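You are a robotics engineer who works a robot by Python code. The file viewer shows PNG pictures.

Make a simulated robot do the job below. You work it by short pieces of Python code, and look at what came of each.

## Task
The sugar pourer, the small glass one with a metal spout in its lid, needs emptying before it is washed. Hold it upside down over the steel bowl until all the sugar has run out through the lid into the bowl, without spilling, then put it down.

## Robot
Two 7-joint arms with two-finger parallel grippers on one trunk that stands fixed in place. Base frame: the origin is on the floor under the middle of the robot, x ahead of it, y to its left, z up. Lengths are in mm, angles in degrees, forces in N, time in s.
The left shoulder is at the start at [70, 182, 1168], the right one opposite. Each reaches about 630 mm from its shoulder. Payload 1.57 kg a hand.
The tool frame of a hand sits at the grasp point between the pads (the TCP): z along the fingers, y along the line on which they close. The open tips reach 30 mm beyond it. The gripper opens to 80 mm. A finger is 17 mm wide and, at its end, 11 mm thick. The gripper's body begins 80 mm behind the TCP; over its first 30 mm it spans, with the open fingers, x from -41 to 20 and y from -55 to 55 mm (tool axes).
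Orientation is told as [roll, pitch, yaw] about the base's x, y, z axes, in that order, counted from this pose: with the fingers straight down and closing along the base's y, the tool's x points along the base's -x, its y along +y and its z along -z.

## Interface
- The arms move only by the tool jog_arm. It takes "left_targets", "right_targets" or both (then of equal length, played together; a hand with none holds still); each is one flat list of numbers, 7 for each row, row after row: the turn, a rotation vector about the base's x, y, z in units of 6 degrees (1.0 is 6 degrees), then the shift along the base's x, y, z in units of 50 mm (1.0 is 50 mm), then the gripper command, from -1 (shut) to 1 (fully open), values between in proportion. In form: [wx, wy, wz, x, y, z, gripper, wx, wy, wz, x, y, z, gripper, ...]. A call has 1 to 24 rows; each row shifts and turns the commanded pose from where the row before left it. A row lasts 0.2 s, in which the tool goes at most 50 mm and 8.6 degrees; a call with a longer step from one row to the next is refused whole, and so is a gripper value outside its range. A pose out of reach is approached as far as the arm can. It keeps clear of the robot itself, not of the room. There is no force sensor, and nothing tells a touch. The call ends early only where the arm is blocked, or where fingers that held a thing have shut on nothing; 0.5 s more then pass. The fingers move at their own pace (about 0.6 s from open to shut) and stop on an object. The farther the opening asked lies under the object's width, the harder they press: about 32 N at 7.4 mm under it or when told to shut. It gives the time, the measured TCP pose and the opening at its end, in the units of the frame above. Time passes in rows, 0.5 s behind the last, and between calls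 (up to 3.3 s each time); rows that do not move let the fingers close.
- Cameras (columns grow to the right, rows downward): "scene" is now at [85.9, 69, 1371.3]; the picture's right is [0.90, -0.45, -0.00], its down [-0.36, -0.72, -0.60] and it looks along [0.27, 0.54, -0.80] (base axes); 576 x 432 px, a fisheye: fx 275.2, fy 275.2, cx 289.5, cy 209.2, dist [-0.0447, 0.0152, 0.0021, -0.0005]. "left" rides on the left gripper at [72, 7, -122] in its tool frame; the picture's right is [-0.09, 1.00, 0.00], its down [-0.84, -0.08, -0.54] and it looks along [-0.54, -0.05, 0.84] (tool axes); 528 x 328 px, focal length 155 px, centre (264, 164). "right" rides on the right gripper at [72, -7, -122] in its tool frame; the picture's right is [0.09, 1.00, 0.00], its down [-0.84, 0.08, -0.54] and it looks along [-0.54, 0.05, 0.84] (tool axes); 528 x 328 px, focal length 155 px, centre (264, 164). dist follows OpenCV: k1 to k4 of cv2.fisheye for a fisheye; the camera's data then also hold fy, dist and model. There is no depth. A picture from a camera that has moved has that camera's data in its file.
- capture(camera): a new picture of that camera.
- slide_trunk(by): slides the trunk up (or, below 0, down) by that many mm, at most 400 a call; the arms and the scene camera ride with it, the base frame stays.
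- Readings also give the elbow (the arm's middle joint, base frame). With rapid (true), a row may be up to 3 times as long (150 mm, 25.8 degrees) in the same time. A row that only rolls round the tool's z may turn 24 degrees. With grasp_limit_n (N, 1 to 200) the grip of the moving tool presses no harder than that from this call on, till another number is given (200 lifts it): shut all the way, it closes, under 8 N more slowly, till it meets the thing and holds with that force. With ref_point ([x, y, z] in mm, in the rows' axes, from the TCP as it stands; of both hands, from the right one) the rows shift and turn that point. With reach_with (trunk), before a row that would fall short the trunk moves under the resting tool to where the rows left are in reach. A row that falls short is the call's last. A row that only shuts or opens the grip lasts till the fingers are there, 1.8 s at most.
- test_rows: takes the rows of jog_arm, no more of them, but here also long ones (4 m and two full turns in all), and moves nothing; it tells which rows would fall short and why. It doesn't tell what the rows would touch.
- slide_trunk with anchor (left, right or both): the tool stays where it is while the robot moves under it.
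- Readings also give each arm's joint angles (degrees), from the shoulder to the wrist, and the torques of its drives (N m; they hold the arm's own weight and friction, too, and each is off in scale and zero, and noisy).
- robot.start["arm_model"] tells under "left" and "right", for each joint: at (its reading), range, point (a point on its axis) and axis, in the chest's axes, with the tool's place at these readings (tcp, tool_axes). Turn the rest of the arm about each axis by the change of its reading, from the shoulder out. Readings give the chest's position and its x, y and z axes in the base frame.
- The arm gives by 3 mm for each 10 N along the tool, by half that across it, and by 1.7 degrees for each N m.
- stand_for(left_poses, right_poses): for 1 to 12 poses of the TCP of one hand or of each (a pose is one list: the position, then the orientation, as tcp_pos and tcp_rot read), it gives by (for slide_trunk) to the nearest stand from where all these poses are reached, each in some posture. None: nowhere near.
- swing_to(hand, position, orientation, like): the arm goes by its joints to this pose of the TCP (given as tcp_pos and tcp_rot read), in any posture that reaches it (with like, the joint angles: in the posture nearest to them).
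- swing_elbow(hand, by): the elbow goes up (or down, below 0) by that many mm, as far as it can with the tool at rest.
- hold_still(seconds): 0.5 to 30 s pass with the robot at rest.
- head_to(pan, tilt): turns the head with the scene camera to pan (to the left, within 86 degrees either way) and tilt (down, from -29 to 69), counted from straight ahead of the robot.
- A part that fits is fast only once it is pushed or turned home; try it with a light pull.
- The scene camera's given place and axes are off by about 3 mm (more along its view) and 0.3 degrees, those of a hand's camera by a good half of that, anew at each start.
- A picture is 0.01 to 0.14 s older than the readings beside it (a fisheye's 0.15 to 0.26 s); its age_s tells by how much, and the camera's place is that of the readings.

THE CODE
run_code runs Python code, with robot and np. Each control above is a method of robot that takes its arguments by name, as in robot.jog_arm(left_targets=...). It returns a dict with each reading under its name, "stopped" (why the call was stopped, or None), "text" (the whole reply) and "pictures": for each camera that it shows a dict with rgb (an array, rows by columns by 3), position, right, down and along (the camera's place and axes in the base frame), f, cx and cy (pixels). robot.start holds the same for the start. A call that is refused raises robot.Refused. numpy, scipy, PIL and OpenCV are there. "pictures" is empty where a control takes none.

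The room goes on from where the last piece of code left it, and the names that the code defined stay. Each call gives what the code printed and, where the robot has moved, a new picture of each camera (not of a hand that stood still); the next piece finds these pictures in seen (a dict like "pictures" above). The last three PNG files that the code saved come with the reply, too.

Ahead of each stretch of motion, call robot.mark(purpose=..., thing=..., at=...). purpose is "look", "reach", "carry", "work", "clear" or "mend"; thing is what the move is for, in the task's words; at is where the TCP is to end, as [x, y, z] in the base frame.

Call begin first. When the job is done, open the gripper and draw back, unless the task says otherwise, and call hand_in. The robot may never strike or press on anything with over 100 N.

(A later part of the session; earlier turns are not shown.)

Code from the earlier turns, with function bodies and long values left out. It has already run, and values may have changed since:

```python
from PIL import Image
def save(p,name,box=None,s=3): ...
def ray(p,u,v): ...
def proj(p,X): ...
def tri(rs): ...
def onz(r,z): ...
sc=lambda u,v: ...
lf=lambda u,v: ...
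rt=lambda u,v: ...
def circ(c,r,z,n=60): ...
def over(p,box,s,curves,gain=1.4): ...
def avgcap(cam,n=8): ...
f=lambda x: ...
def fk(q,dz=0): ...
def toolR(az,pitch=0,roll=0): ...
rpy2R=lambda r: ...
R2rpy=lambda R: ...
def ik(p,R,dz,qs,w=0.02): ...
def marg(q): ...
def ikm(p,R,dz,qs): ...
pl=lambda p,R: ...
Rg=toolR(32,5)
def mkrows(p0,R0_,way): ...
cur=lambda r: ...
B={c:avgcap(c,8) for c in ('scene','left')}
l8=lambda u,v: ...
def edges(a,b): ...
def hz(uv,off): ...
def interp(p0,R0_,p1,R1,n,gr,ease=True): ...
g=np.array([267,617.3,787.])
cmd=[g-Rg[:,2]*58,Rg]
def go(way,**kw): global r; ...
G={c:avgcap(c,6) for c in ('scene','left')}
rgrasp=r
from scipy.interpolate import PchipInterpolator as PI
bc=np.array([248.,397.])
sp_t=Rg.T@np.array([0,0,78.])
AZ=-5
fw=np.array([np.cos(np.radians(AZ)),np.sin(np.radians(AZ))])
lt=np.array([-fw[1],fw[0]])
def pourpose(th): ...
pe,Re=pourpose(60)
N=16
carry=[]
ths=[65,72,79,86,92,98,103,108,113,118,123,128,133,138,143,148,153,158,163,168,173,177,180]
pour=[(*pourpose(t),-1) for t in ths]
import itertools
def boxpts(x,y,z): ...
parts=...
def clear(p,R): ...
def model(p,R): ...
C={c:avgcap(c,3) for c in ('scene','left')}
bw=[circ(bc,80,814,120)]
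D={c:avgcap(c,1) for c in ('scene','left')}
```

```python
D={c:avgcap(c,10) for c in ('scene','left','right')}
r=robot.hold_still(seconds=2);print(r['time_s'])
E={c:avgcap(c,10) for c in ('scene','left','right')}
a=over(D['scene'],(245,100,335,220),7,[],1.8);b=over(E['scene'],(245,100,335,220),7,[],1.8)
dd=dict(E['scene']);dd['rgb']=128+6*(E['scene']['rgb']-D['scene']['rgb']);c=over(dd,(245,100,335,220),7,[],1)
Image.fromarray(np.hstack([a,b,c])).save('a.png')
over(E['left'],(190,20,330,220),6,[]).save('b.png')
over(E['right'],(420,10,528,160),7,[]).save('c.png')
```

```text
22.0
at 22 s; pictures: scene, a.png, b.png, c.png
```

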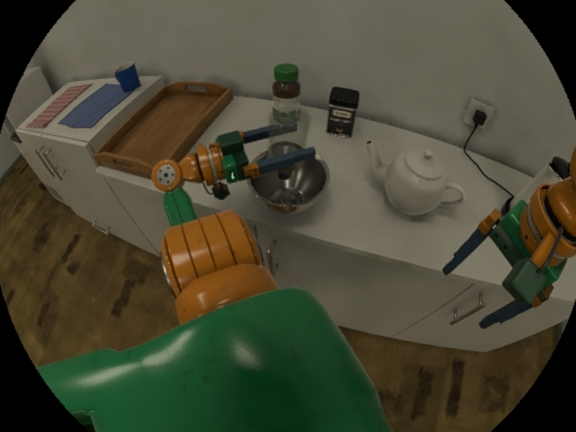

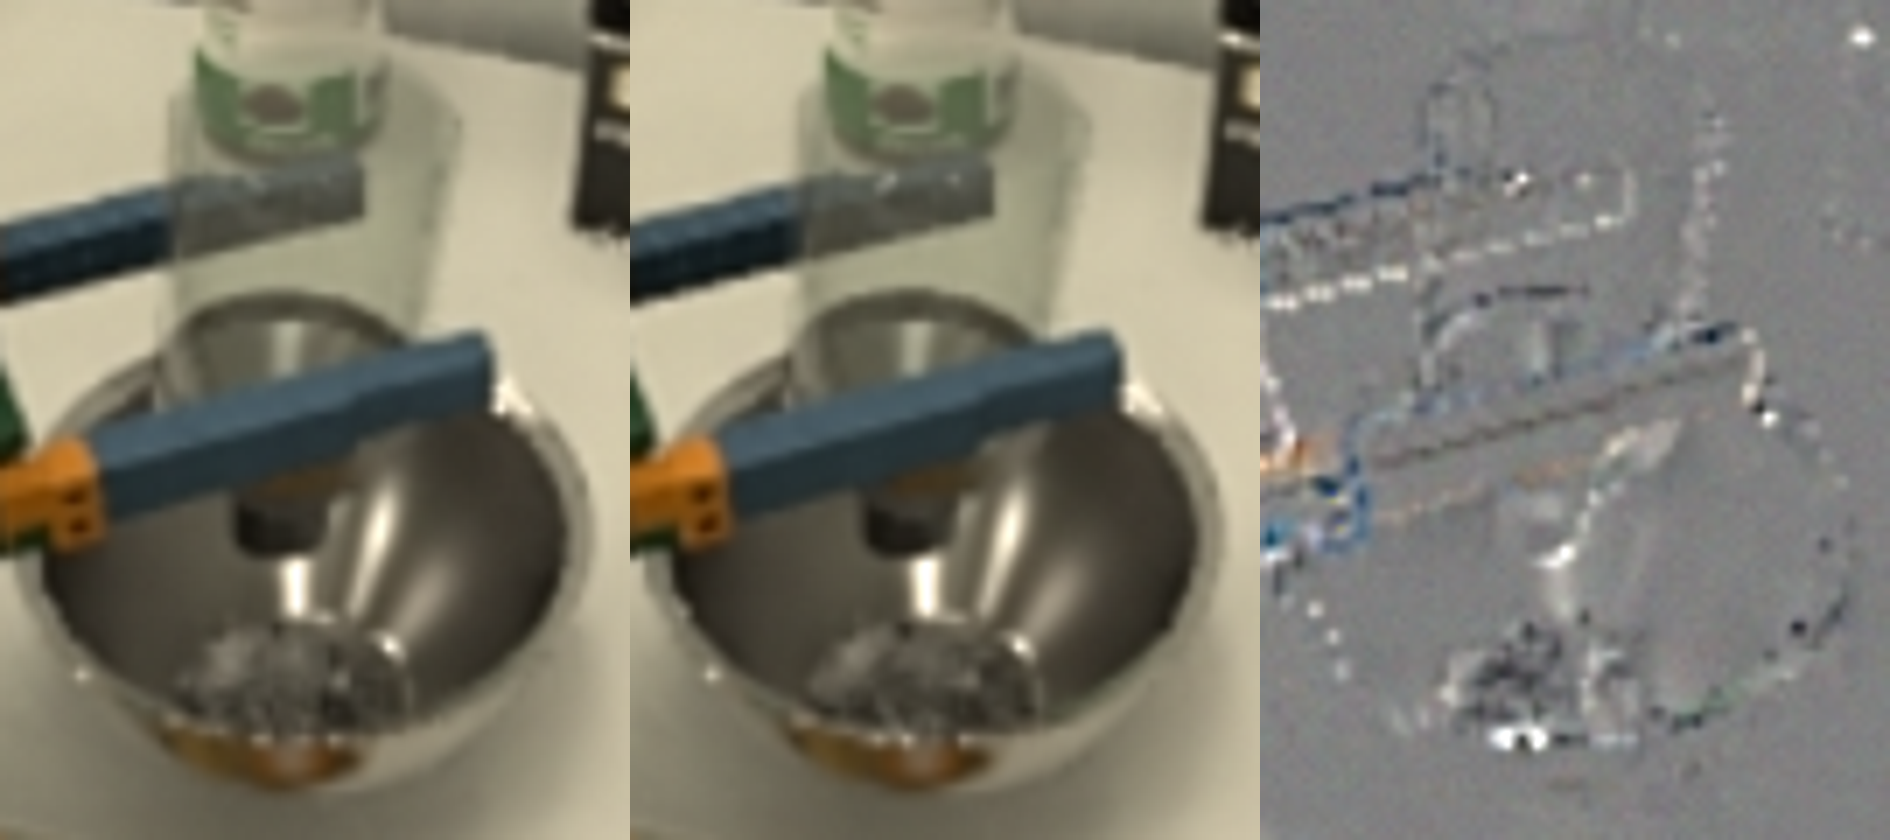

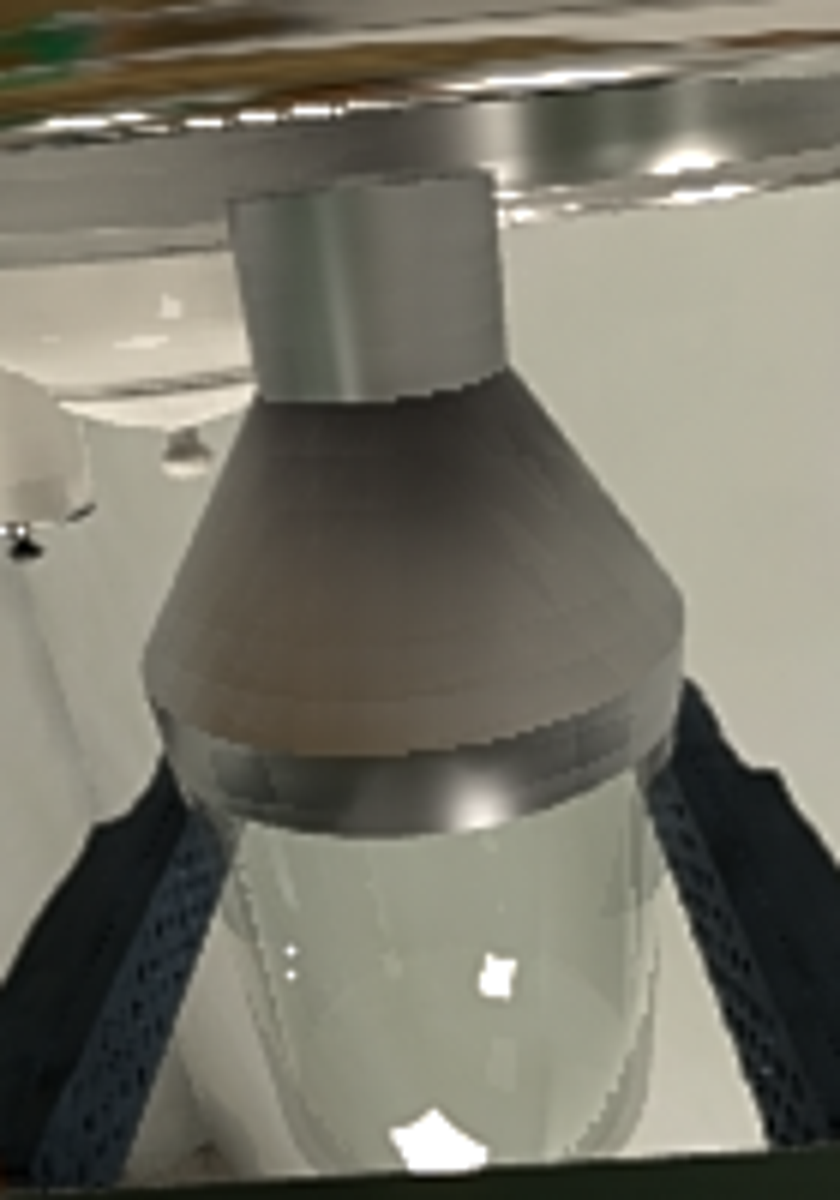

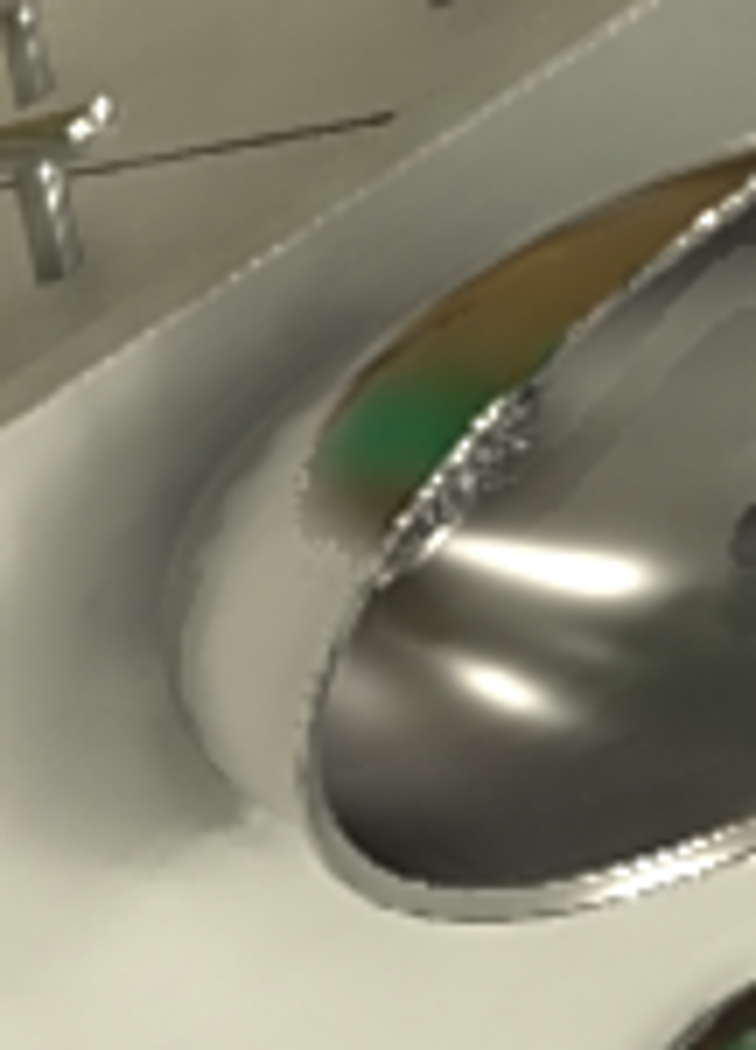

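```python
r=robot.hold_still(seconds=1.5);print(r['time_s'])
F={c:avgcap(c,10) for c in ('scene','left','right')}
def cmp(cam,box,s,X,Y):
    dd=dict(Y[cam]);dd['rgb']=128+6*(Y[cam]['rgb']-X[cam]['rgb'])
    return Image.fromarray(np.hstack([over(X[cam],box,s,[],1.8),over(Y[cam],box,s,[],1.8),over(dd,box,s,[],1)]))
cmp('scene',(245,100,335,220),6,E,F).save('a.png');cmp('right',(460,50,528,110),8,E,F).save('b.png');cmp('left',(215,25,290,70),7,E,F).save('c.png')
```

```text
23.5
at 24 s; pictures: scene, a.png, b.png, c.png
```

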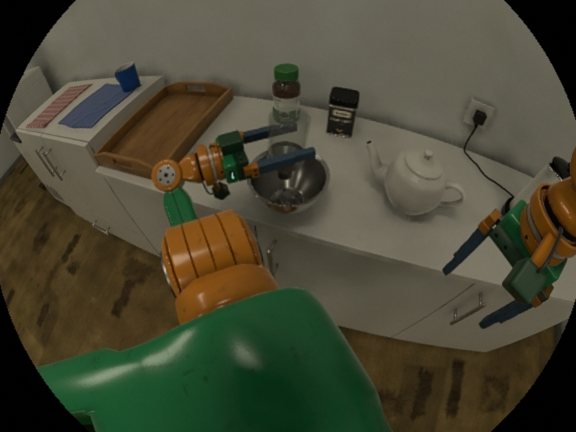

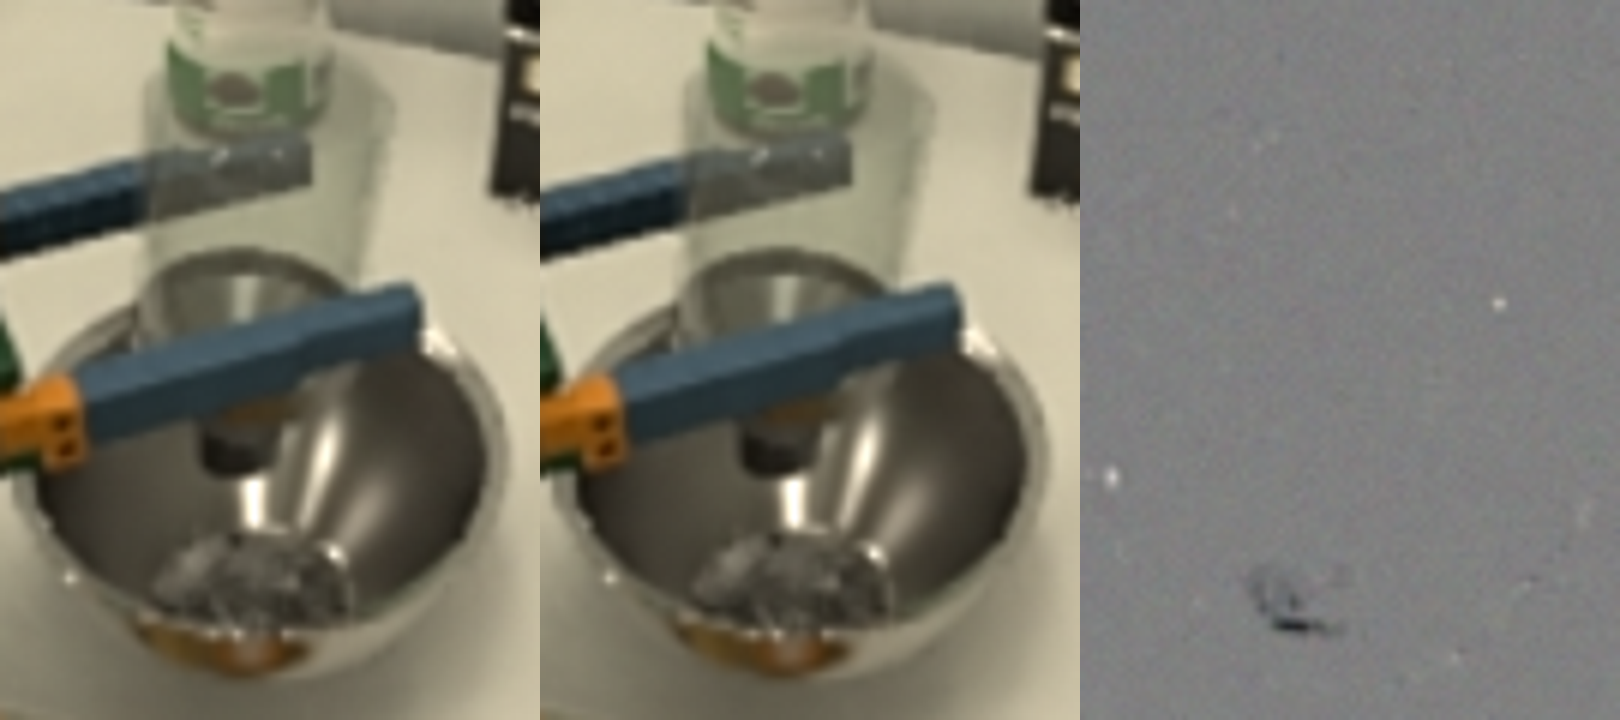

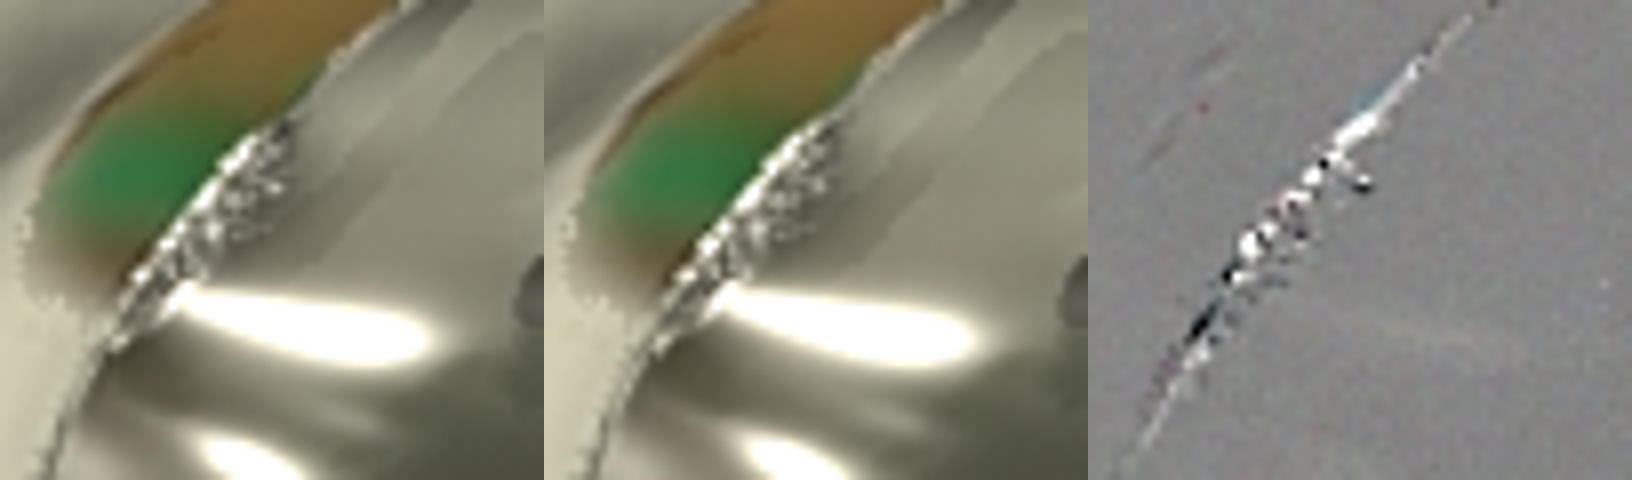

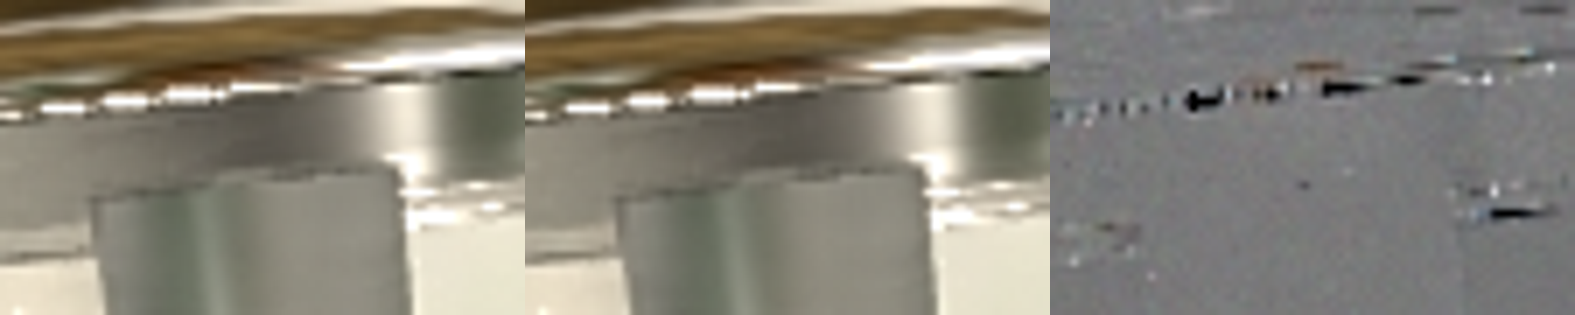

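```python
robot.mark(purpose='carry',thing='sugar pourer',at=[float(x) for x in g])
back=[(*pourpose(t),-1) for t in [176,169,161,153,145,137,129,121,113,105,97,89,81,73,66,60]]
go(back)
H={c:avgcap(c,8) for c in ('scene','left')}
over(H['left'],(190,30,330,225),6,[]).save('a.png')
over(H['scene'],(200,70,375,240),6,[]).save('b.png')
over(H['left'],(300,0,528,230),5,[]).save('c.png')
```

```text
stopped None t 27.1 pos [260.4 505.6 878.4] err [ 0.1 -0.  -1.6] [-0.3 -0.1 -0.3] gap 67.6 q [-13.5, 35.5, 88.4, 76.2, 105.1, -88.4, 50.9] tq [0.74, 6.95, 1.53, 2.84, 1.37, 0.5, 0.0] elbow [30.5, 326.9, 829.3]
at 27 s; pictures: scene, left, a.png, b.png, c.png
```

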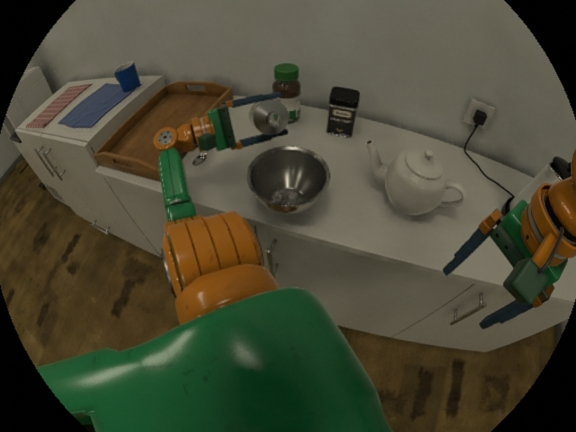

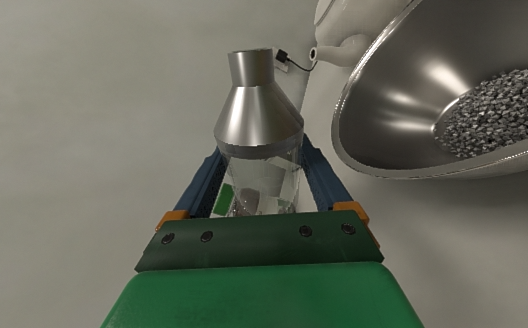

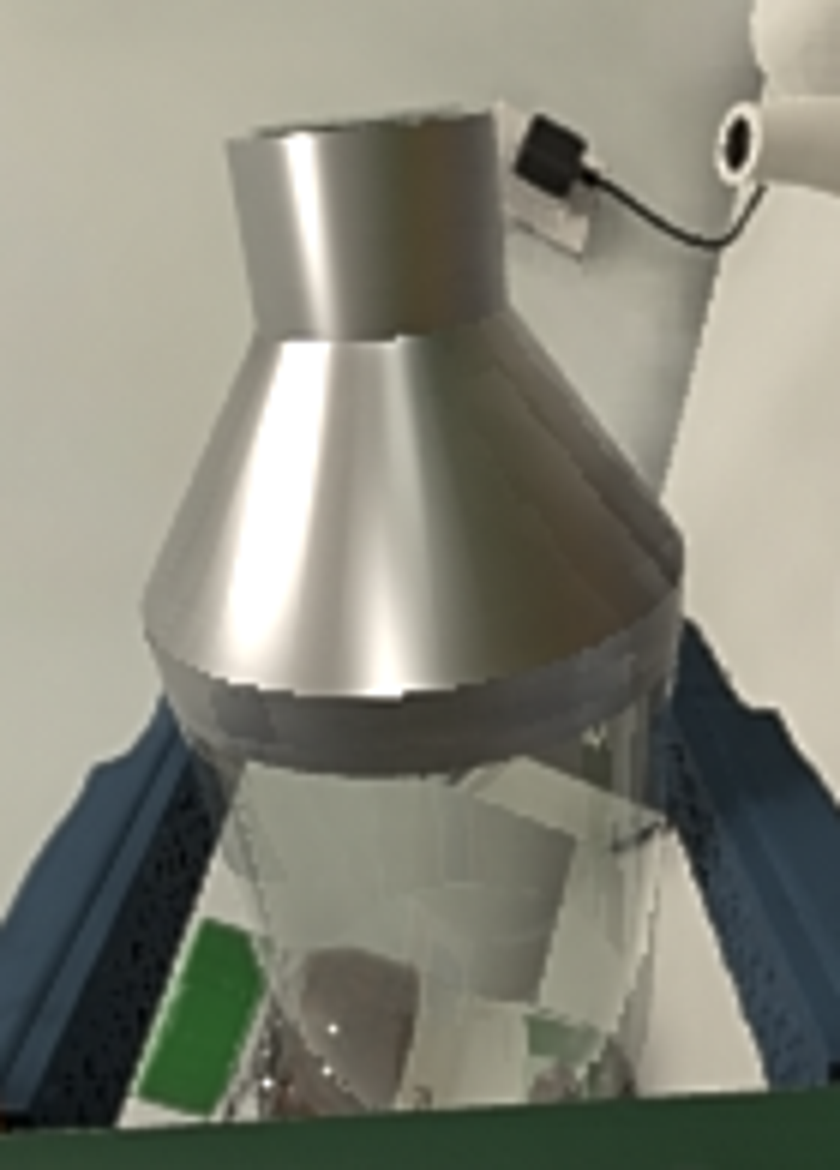

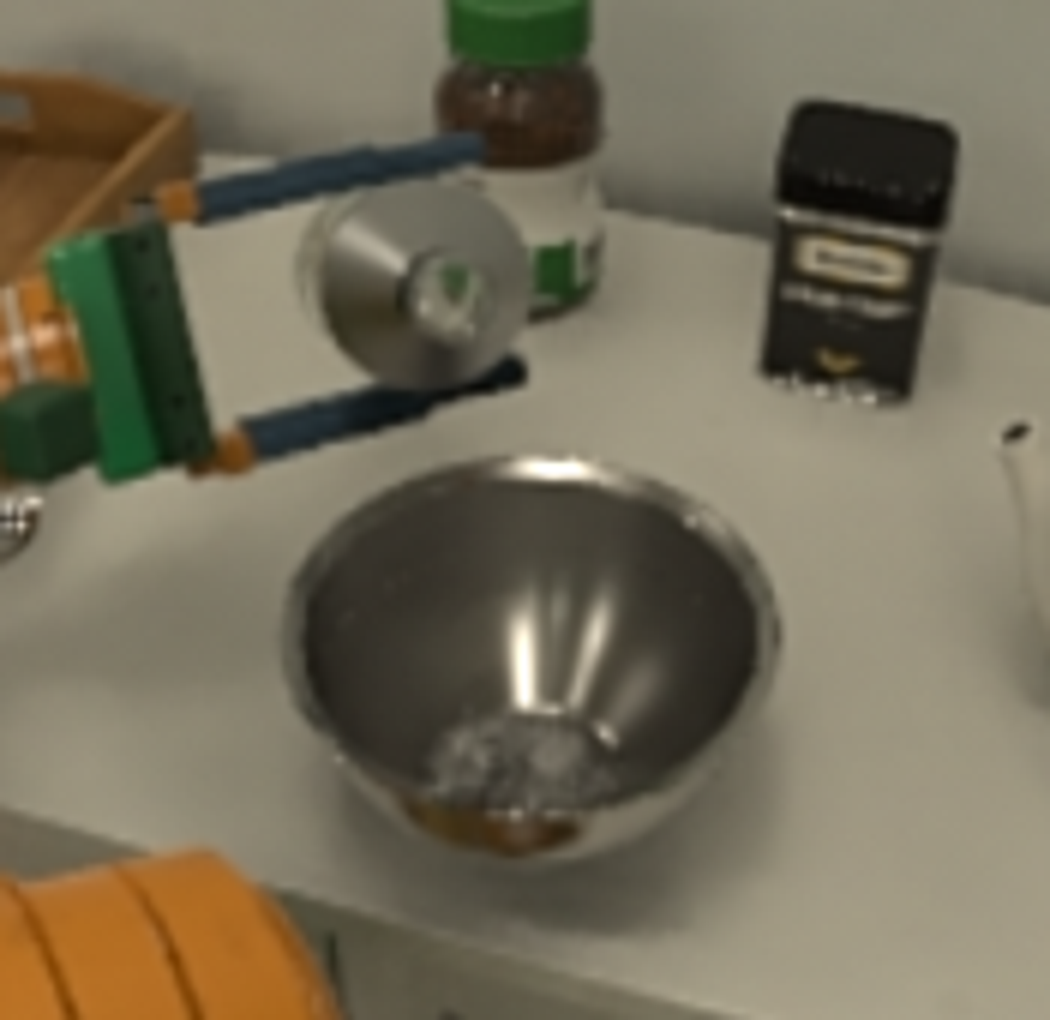

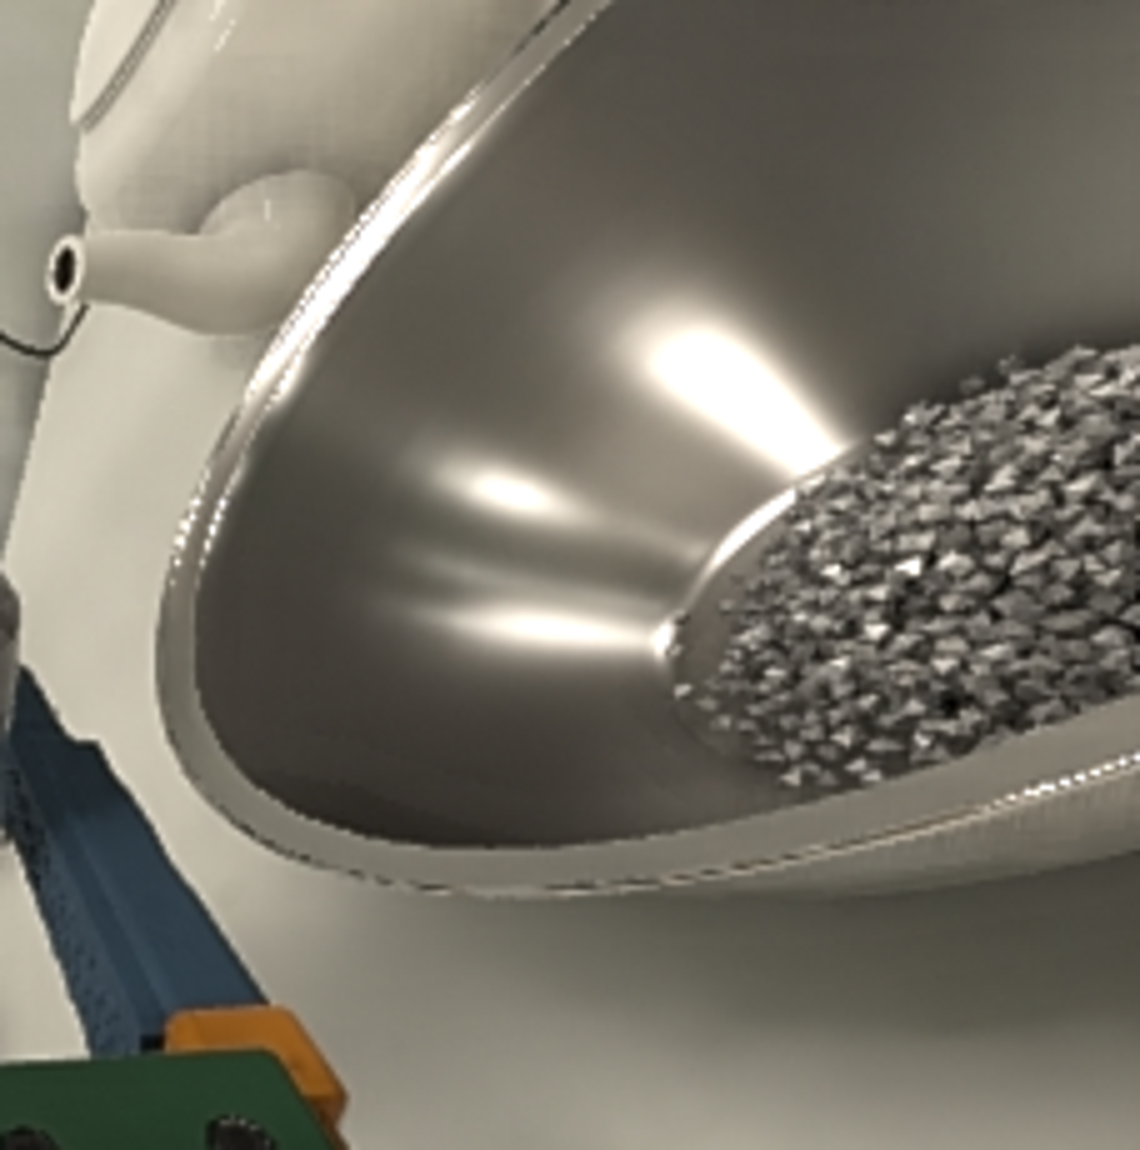

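```python
ret=carry[-2::-1]+[(g+[0,0,2],Rg,-1),(g+[0,0,-0.5],Rg,-1)]
go(ret)
J={c:avgcap(c,8) for c in ('scene','left')}
Image.fromarray(np.hstack([over(G['left'],(190,30,330,225),5,[]),over(J['left'],(190,30,330,225),5,[])])).save('a.png')
print(rgrasp['left_tcp_pos'],rgrasp['left_joint torques'])
```

```text
stopped None t 31.1 pos [267.2 617.  787.1] err [ 0.2 -0.3  0.6] [ 0.1 -0.3  0.4] gap 67.6 q [-4.4, 27.5, 80.6, 69.6, 87.4, -49.4, 101.9] tq [0.75, 5.78, 0.38, 2.84, 0.49, -0.02, 0.01] elbow [58.2, 303.2, 806.1]
[265.8, 617.8, 786.5] [0.9, 6.35, 0.81, 3.69, 0.81, 0.13, 0.07]
at 31 s; pictures: scene, left, a.png
```

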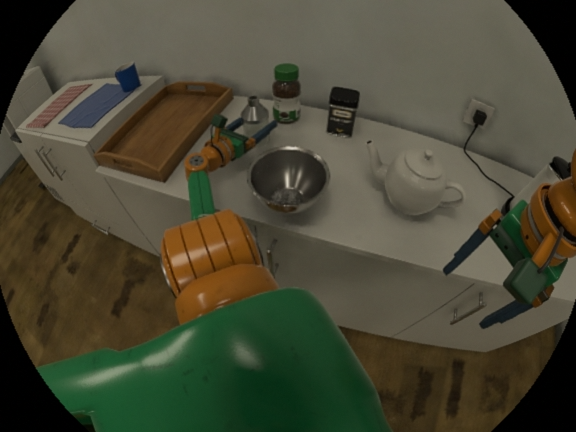

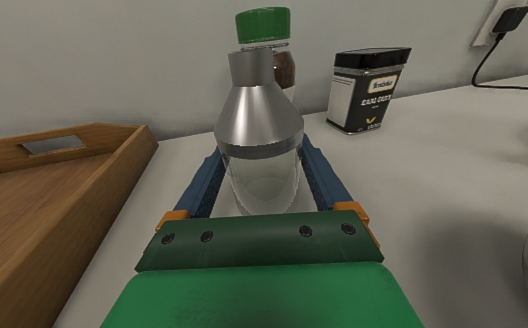

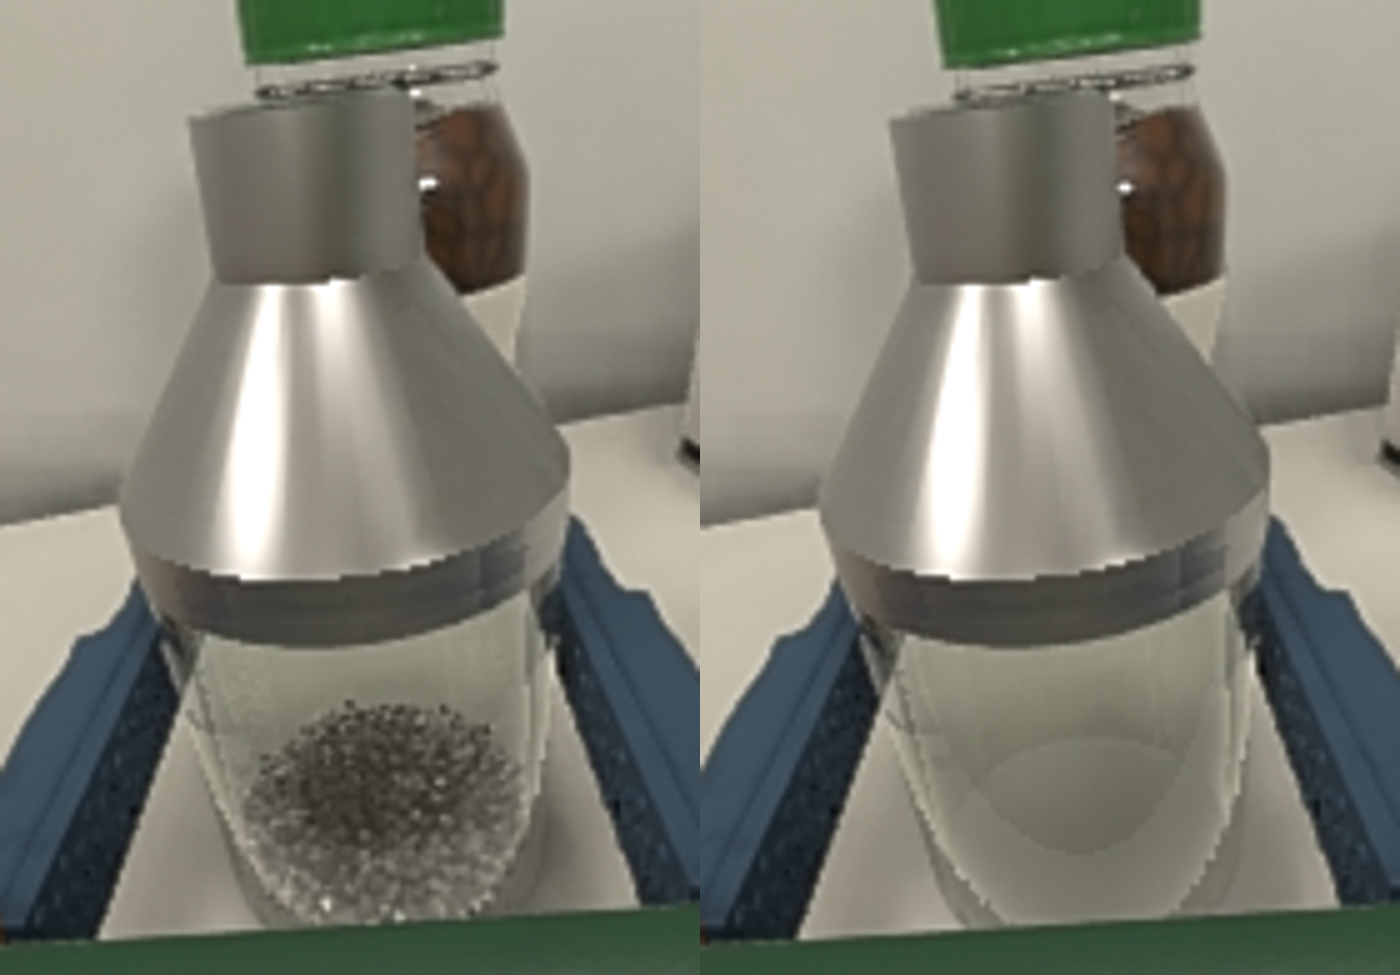

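```python
p0=cmd[0].copy()
way=[(p0,Rg,1)]+[(p0-Rg[:,2]*d+[0,0,h],Rg,1) for d,h in [(8,0),(24,0),(44,2),(66,8),(88,20),(106,36),(118,52),(122,62)]]
t=robot.test_rows(left_targets=mkrows(*cmd,way))['text'];print(t)
if 'every row' in t:
    robot.mark(purpose='clear',thing='sugar pourer',at=[float(x) for x in way[-1][0]])
    go(way)
K={c:avgcap(c,8) for c in ('scene','left','right')}
over(K['left'],(190,50,528,328),4,[]).save('a.png')
cmp('scene',(180,50,480,290),2.2,B,K).save('b.png')
over(K['left'],(230,85,310,205),9,[]).save('c.png')
```

```text
every row is in reach
stopped None t 33.5 pos [164.1 551.9 856.7] err [ 0.2 -1.  -2.4] [ 0.  -0.1  0. ] gap 79.8 q [-25.0, 12.7, 97.4, 104.3, 92.6, -60.5, 125.4] tq [-1.39, 4.86, 1.37, 2.34, 0.76, 0.43, 0.01] elbow [-24.3, 253.7, 804.0]
at 34 s; pictures: scene, left, a.png, b.png, c.png
```

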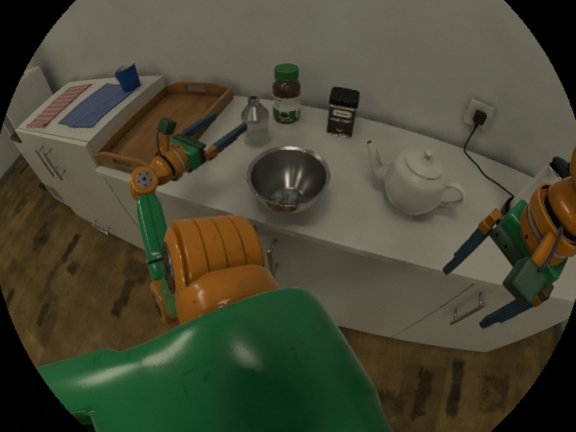

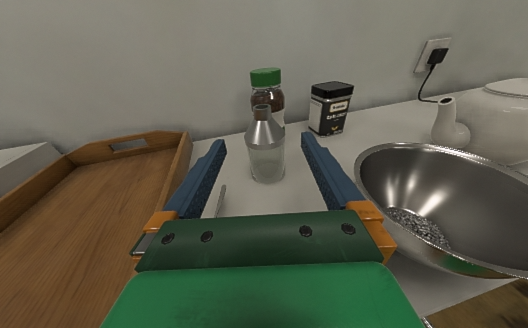

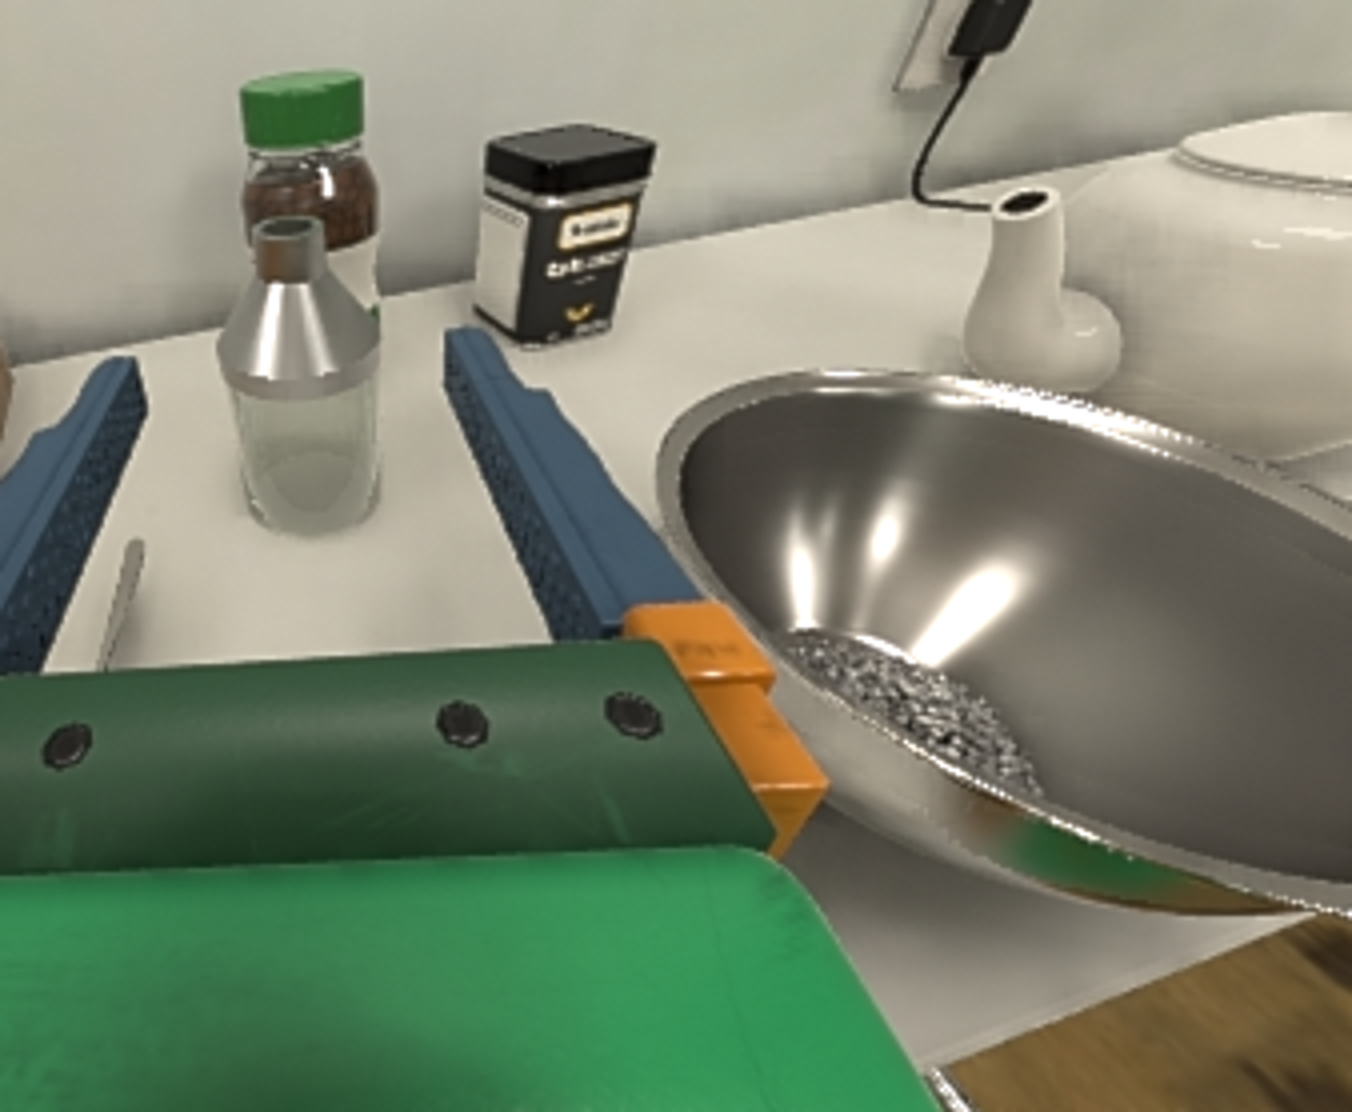

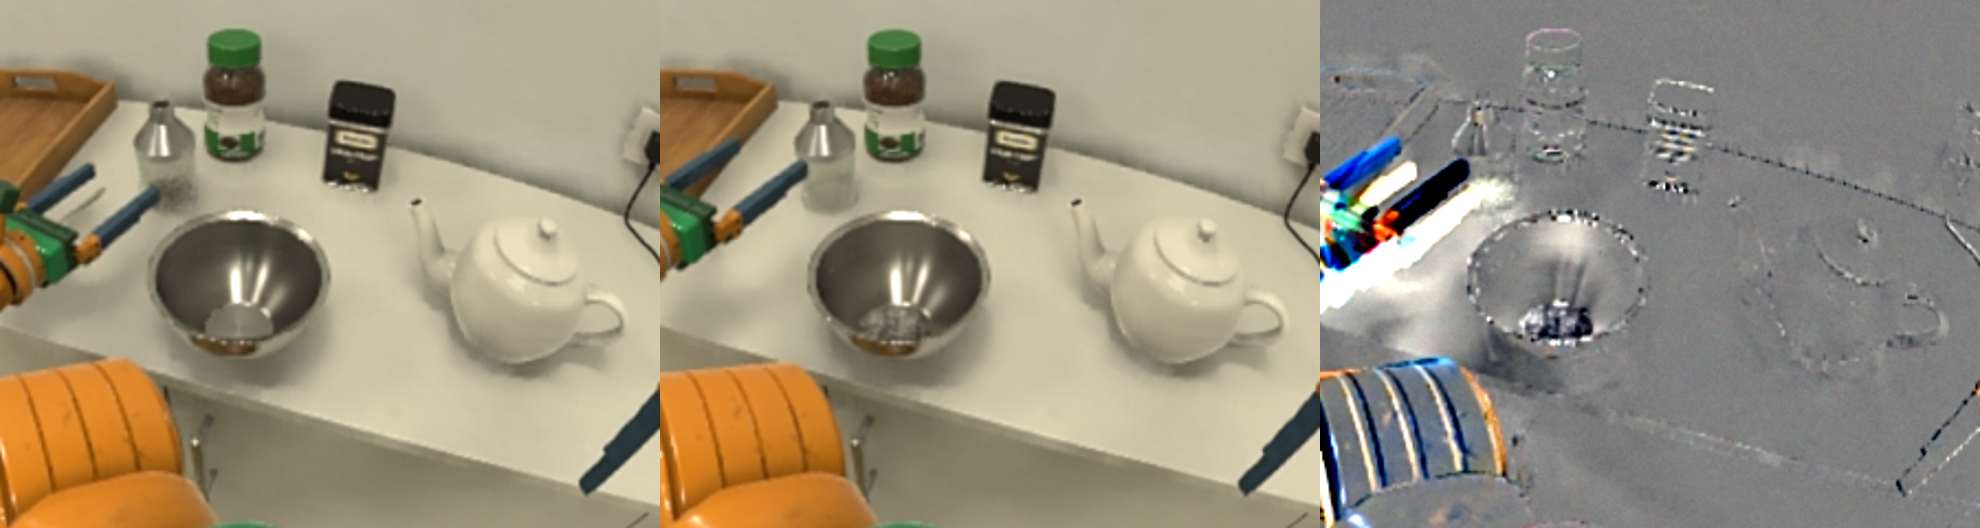

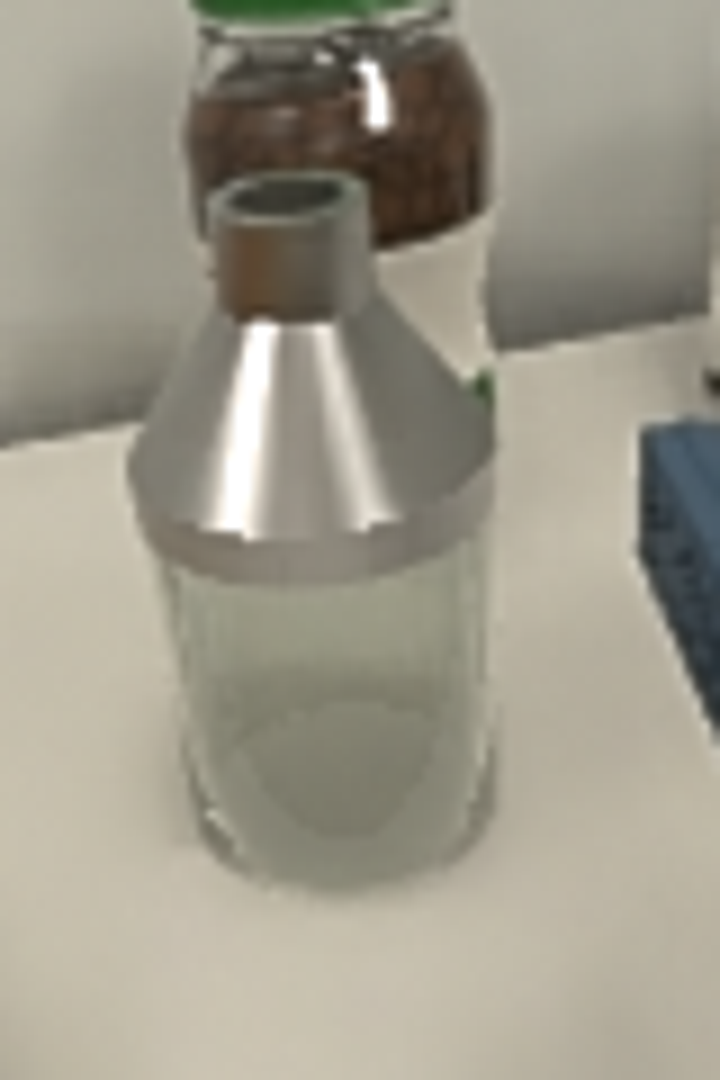

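Request:
hand_in()

```text
Handed in.
```

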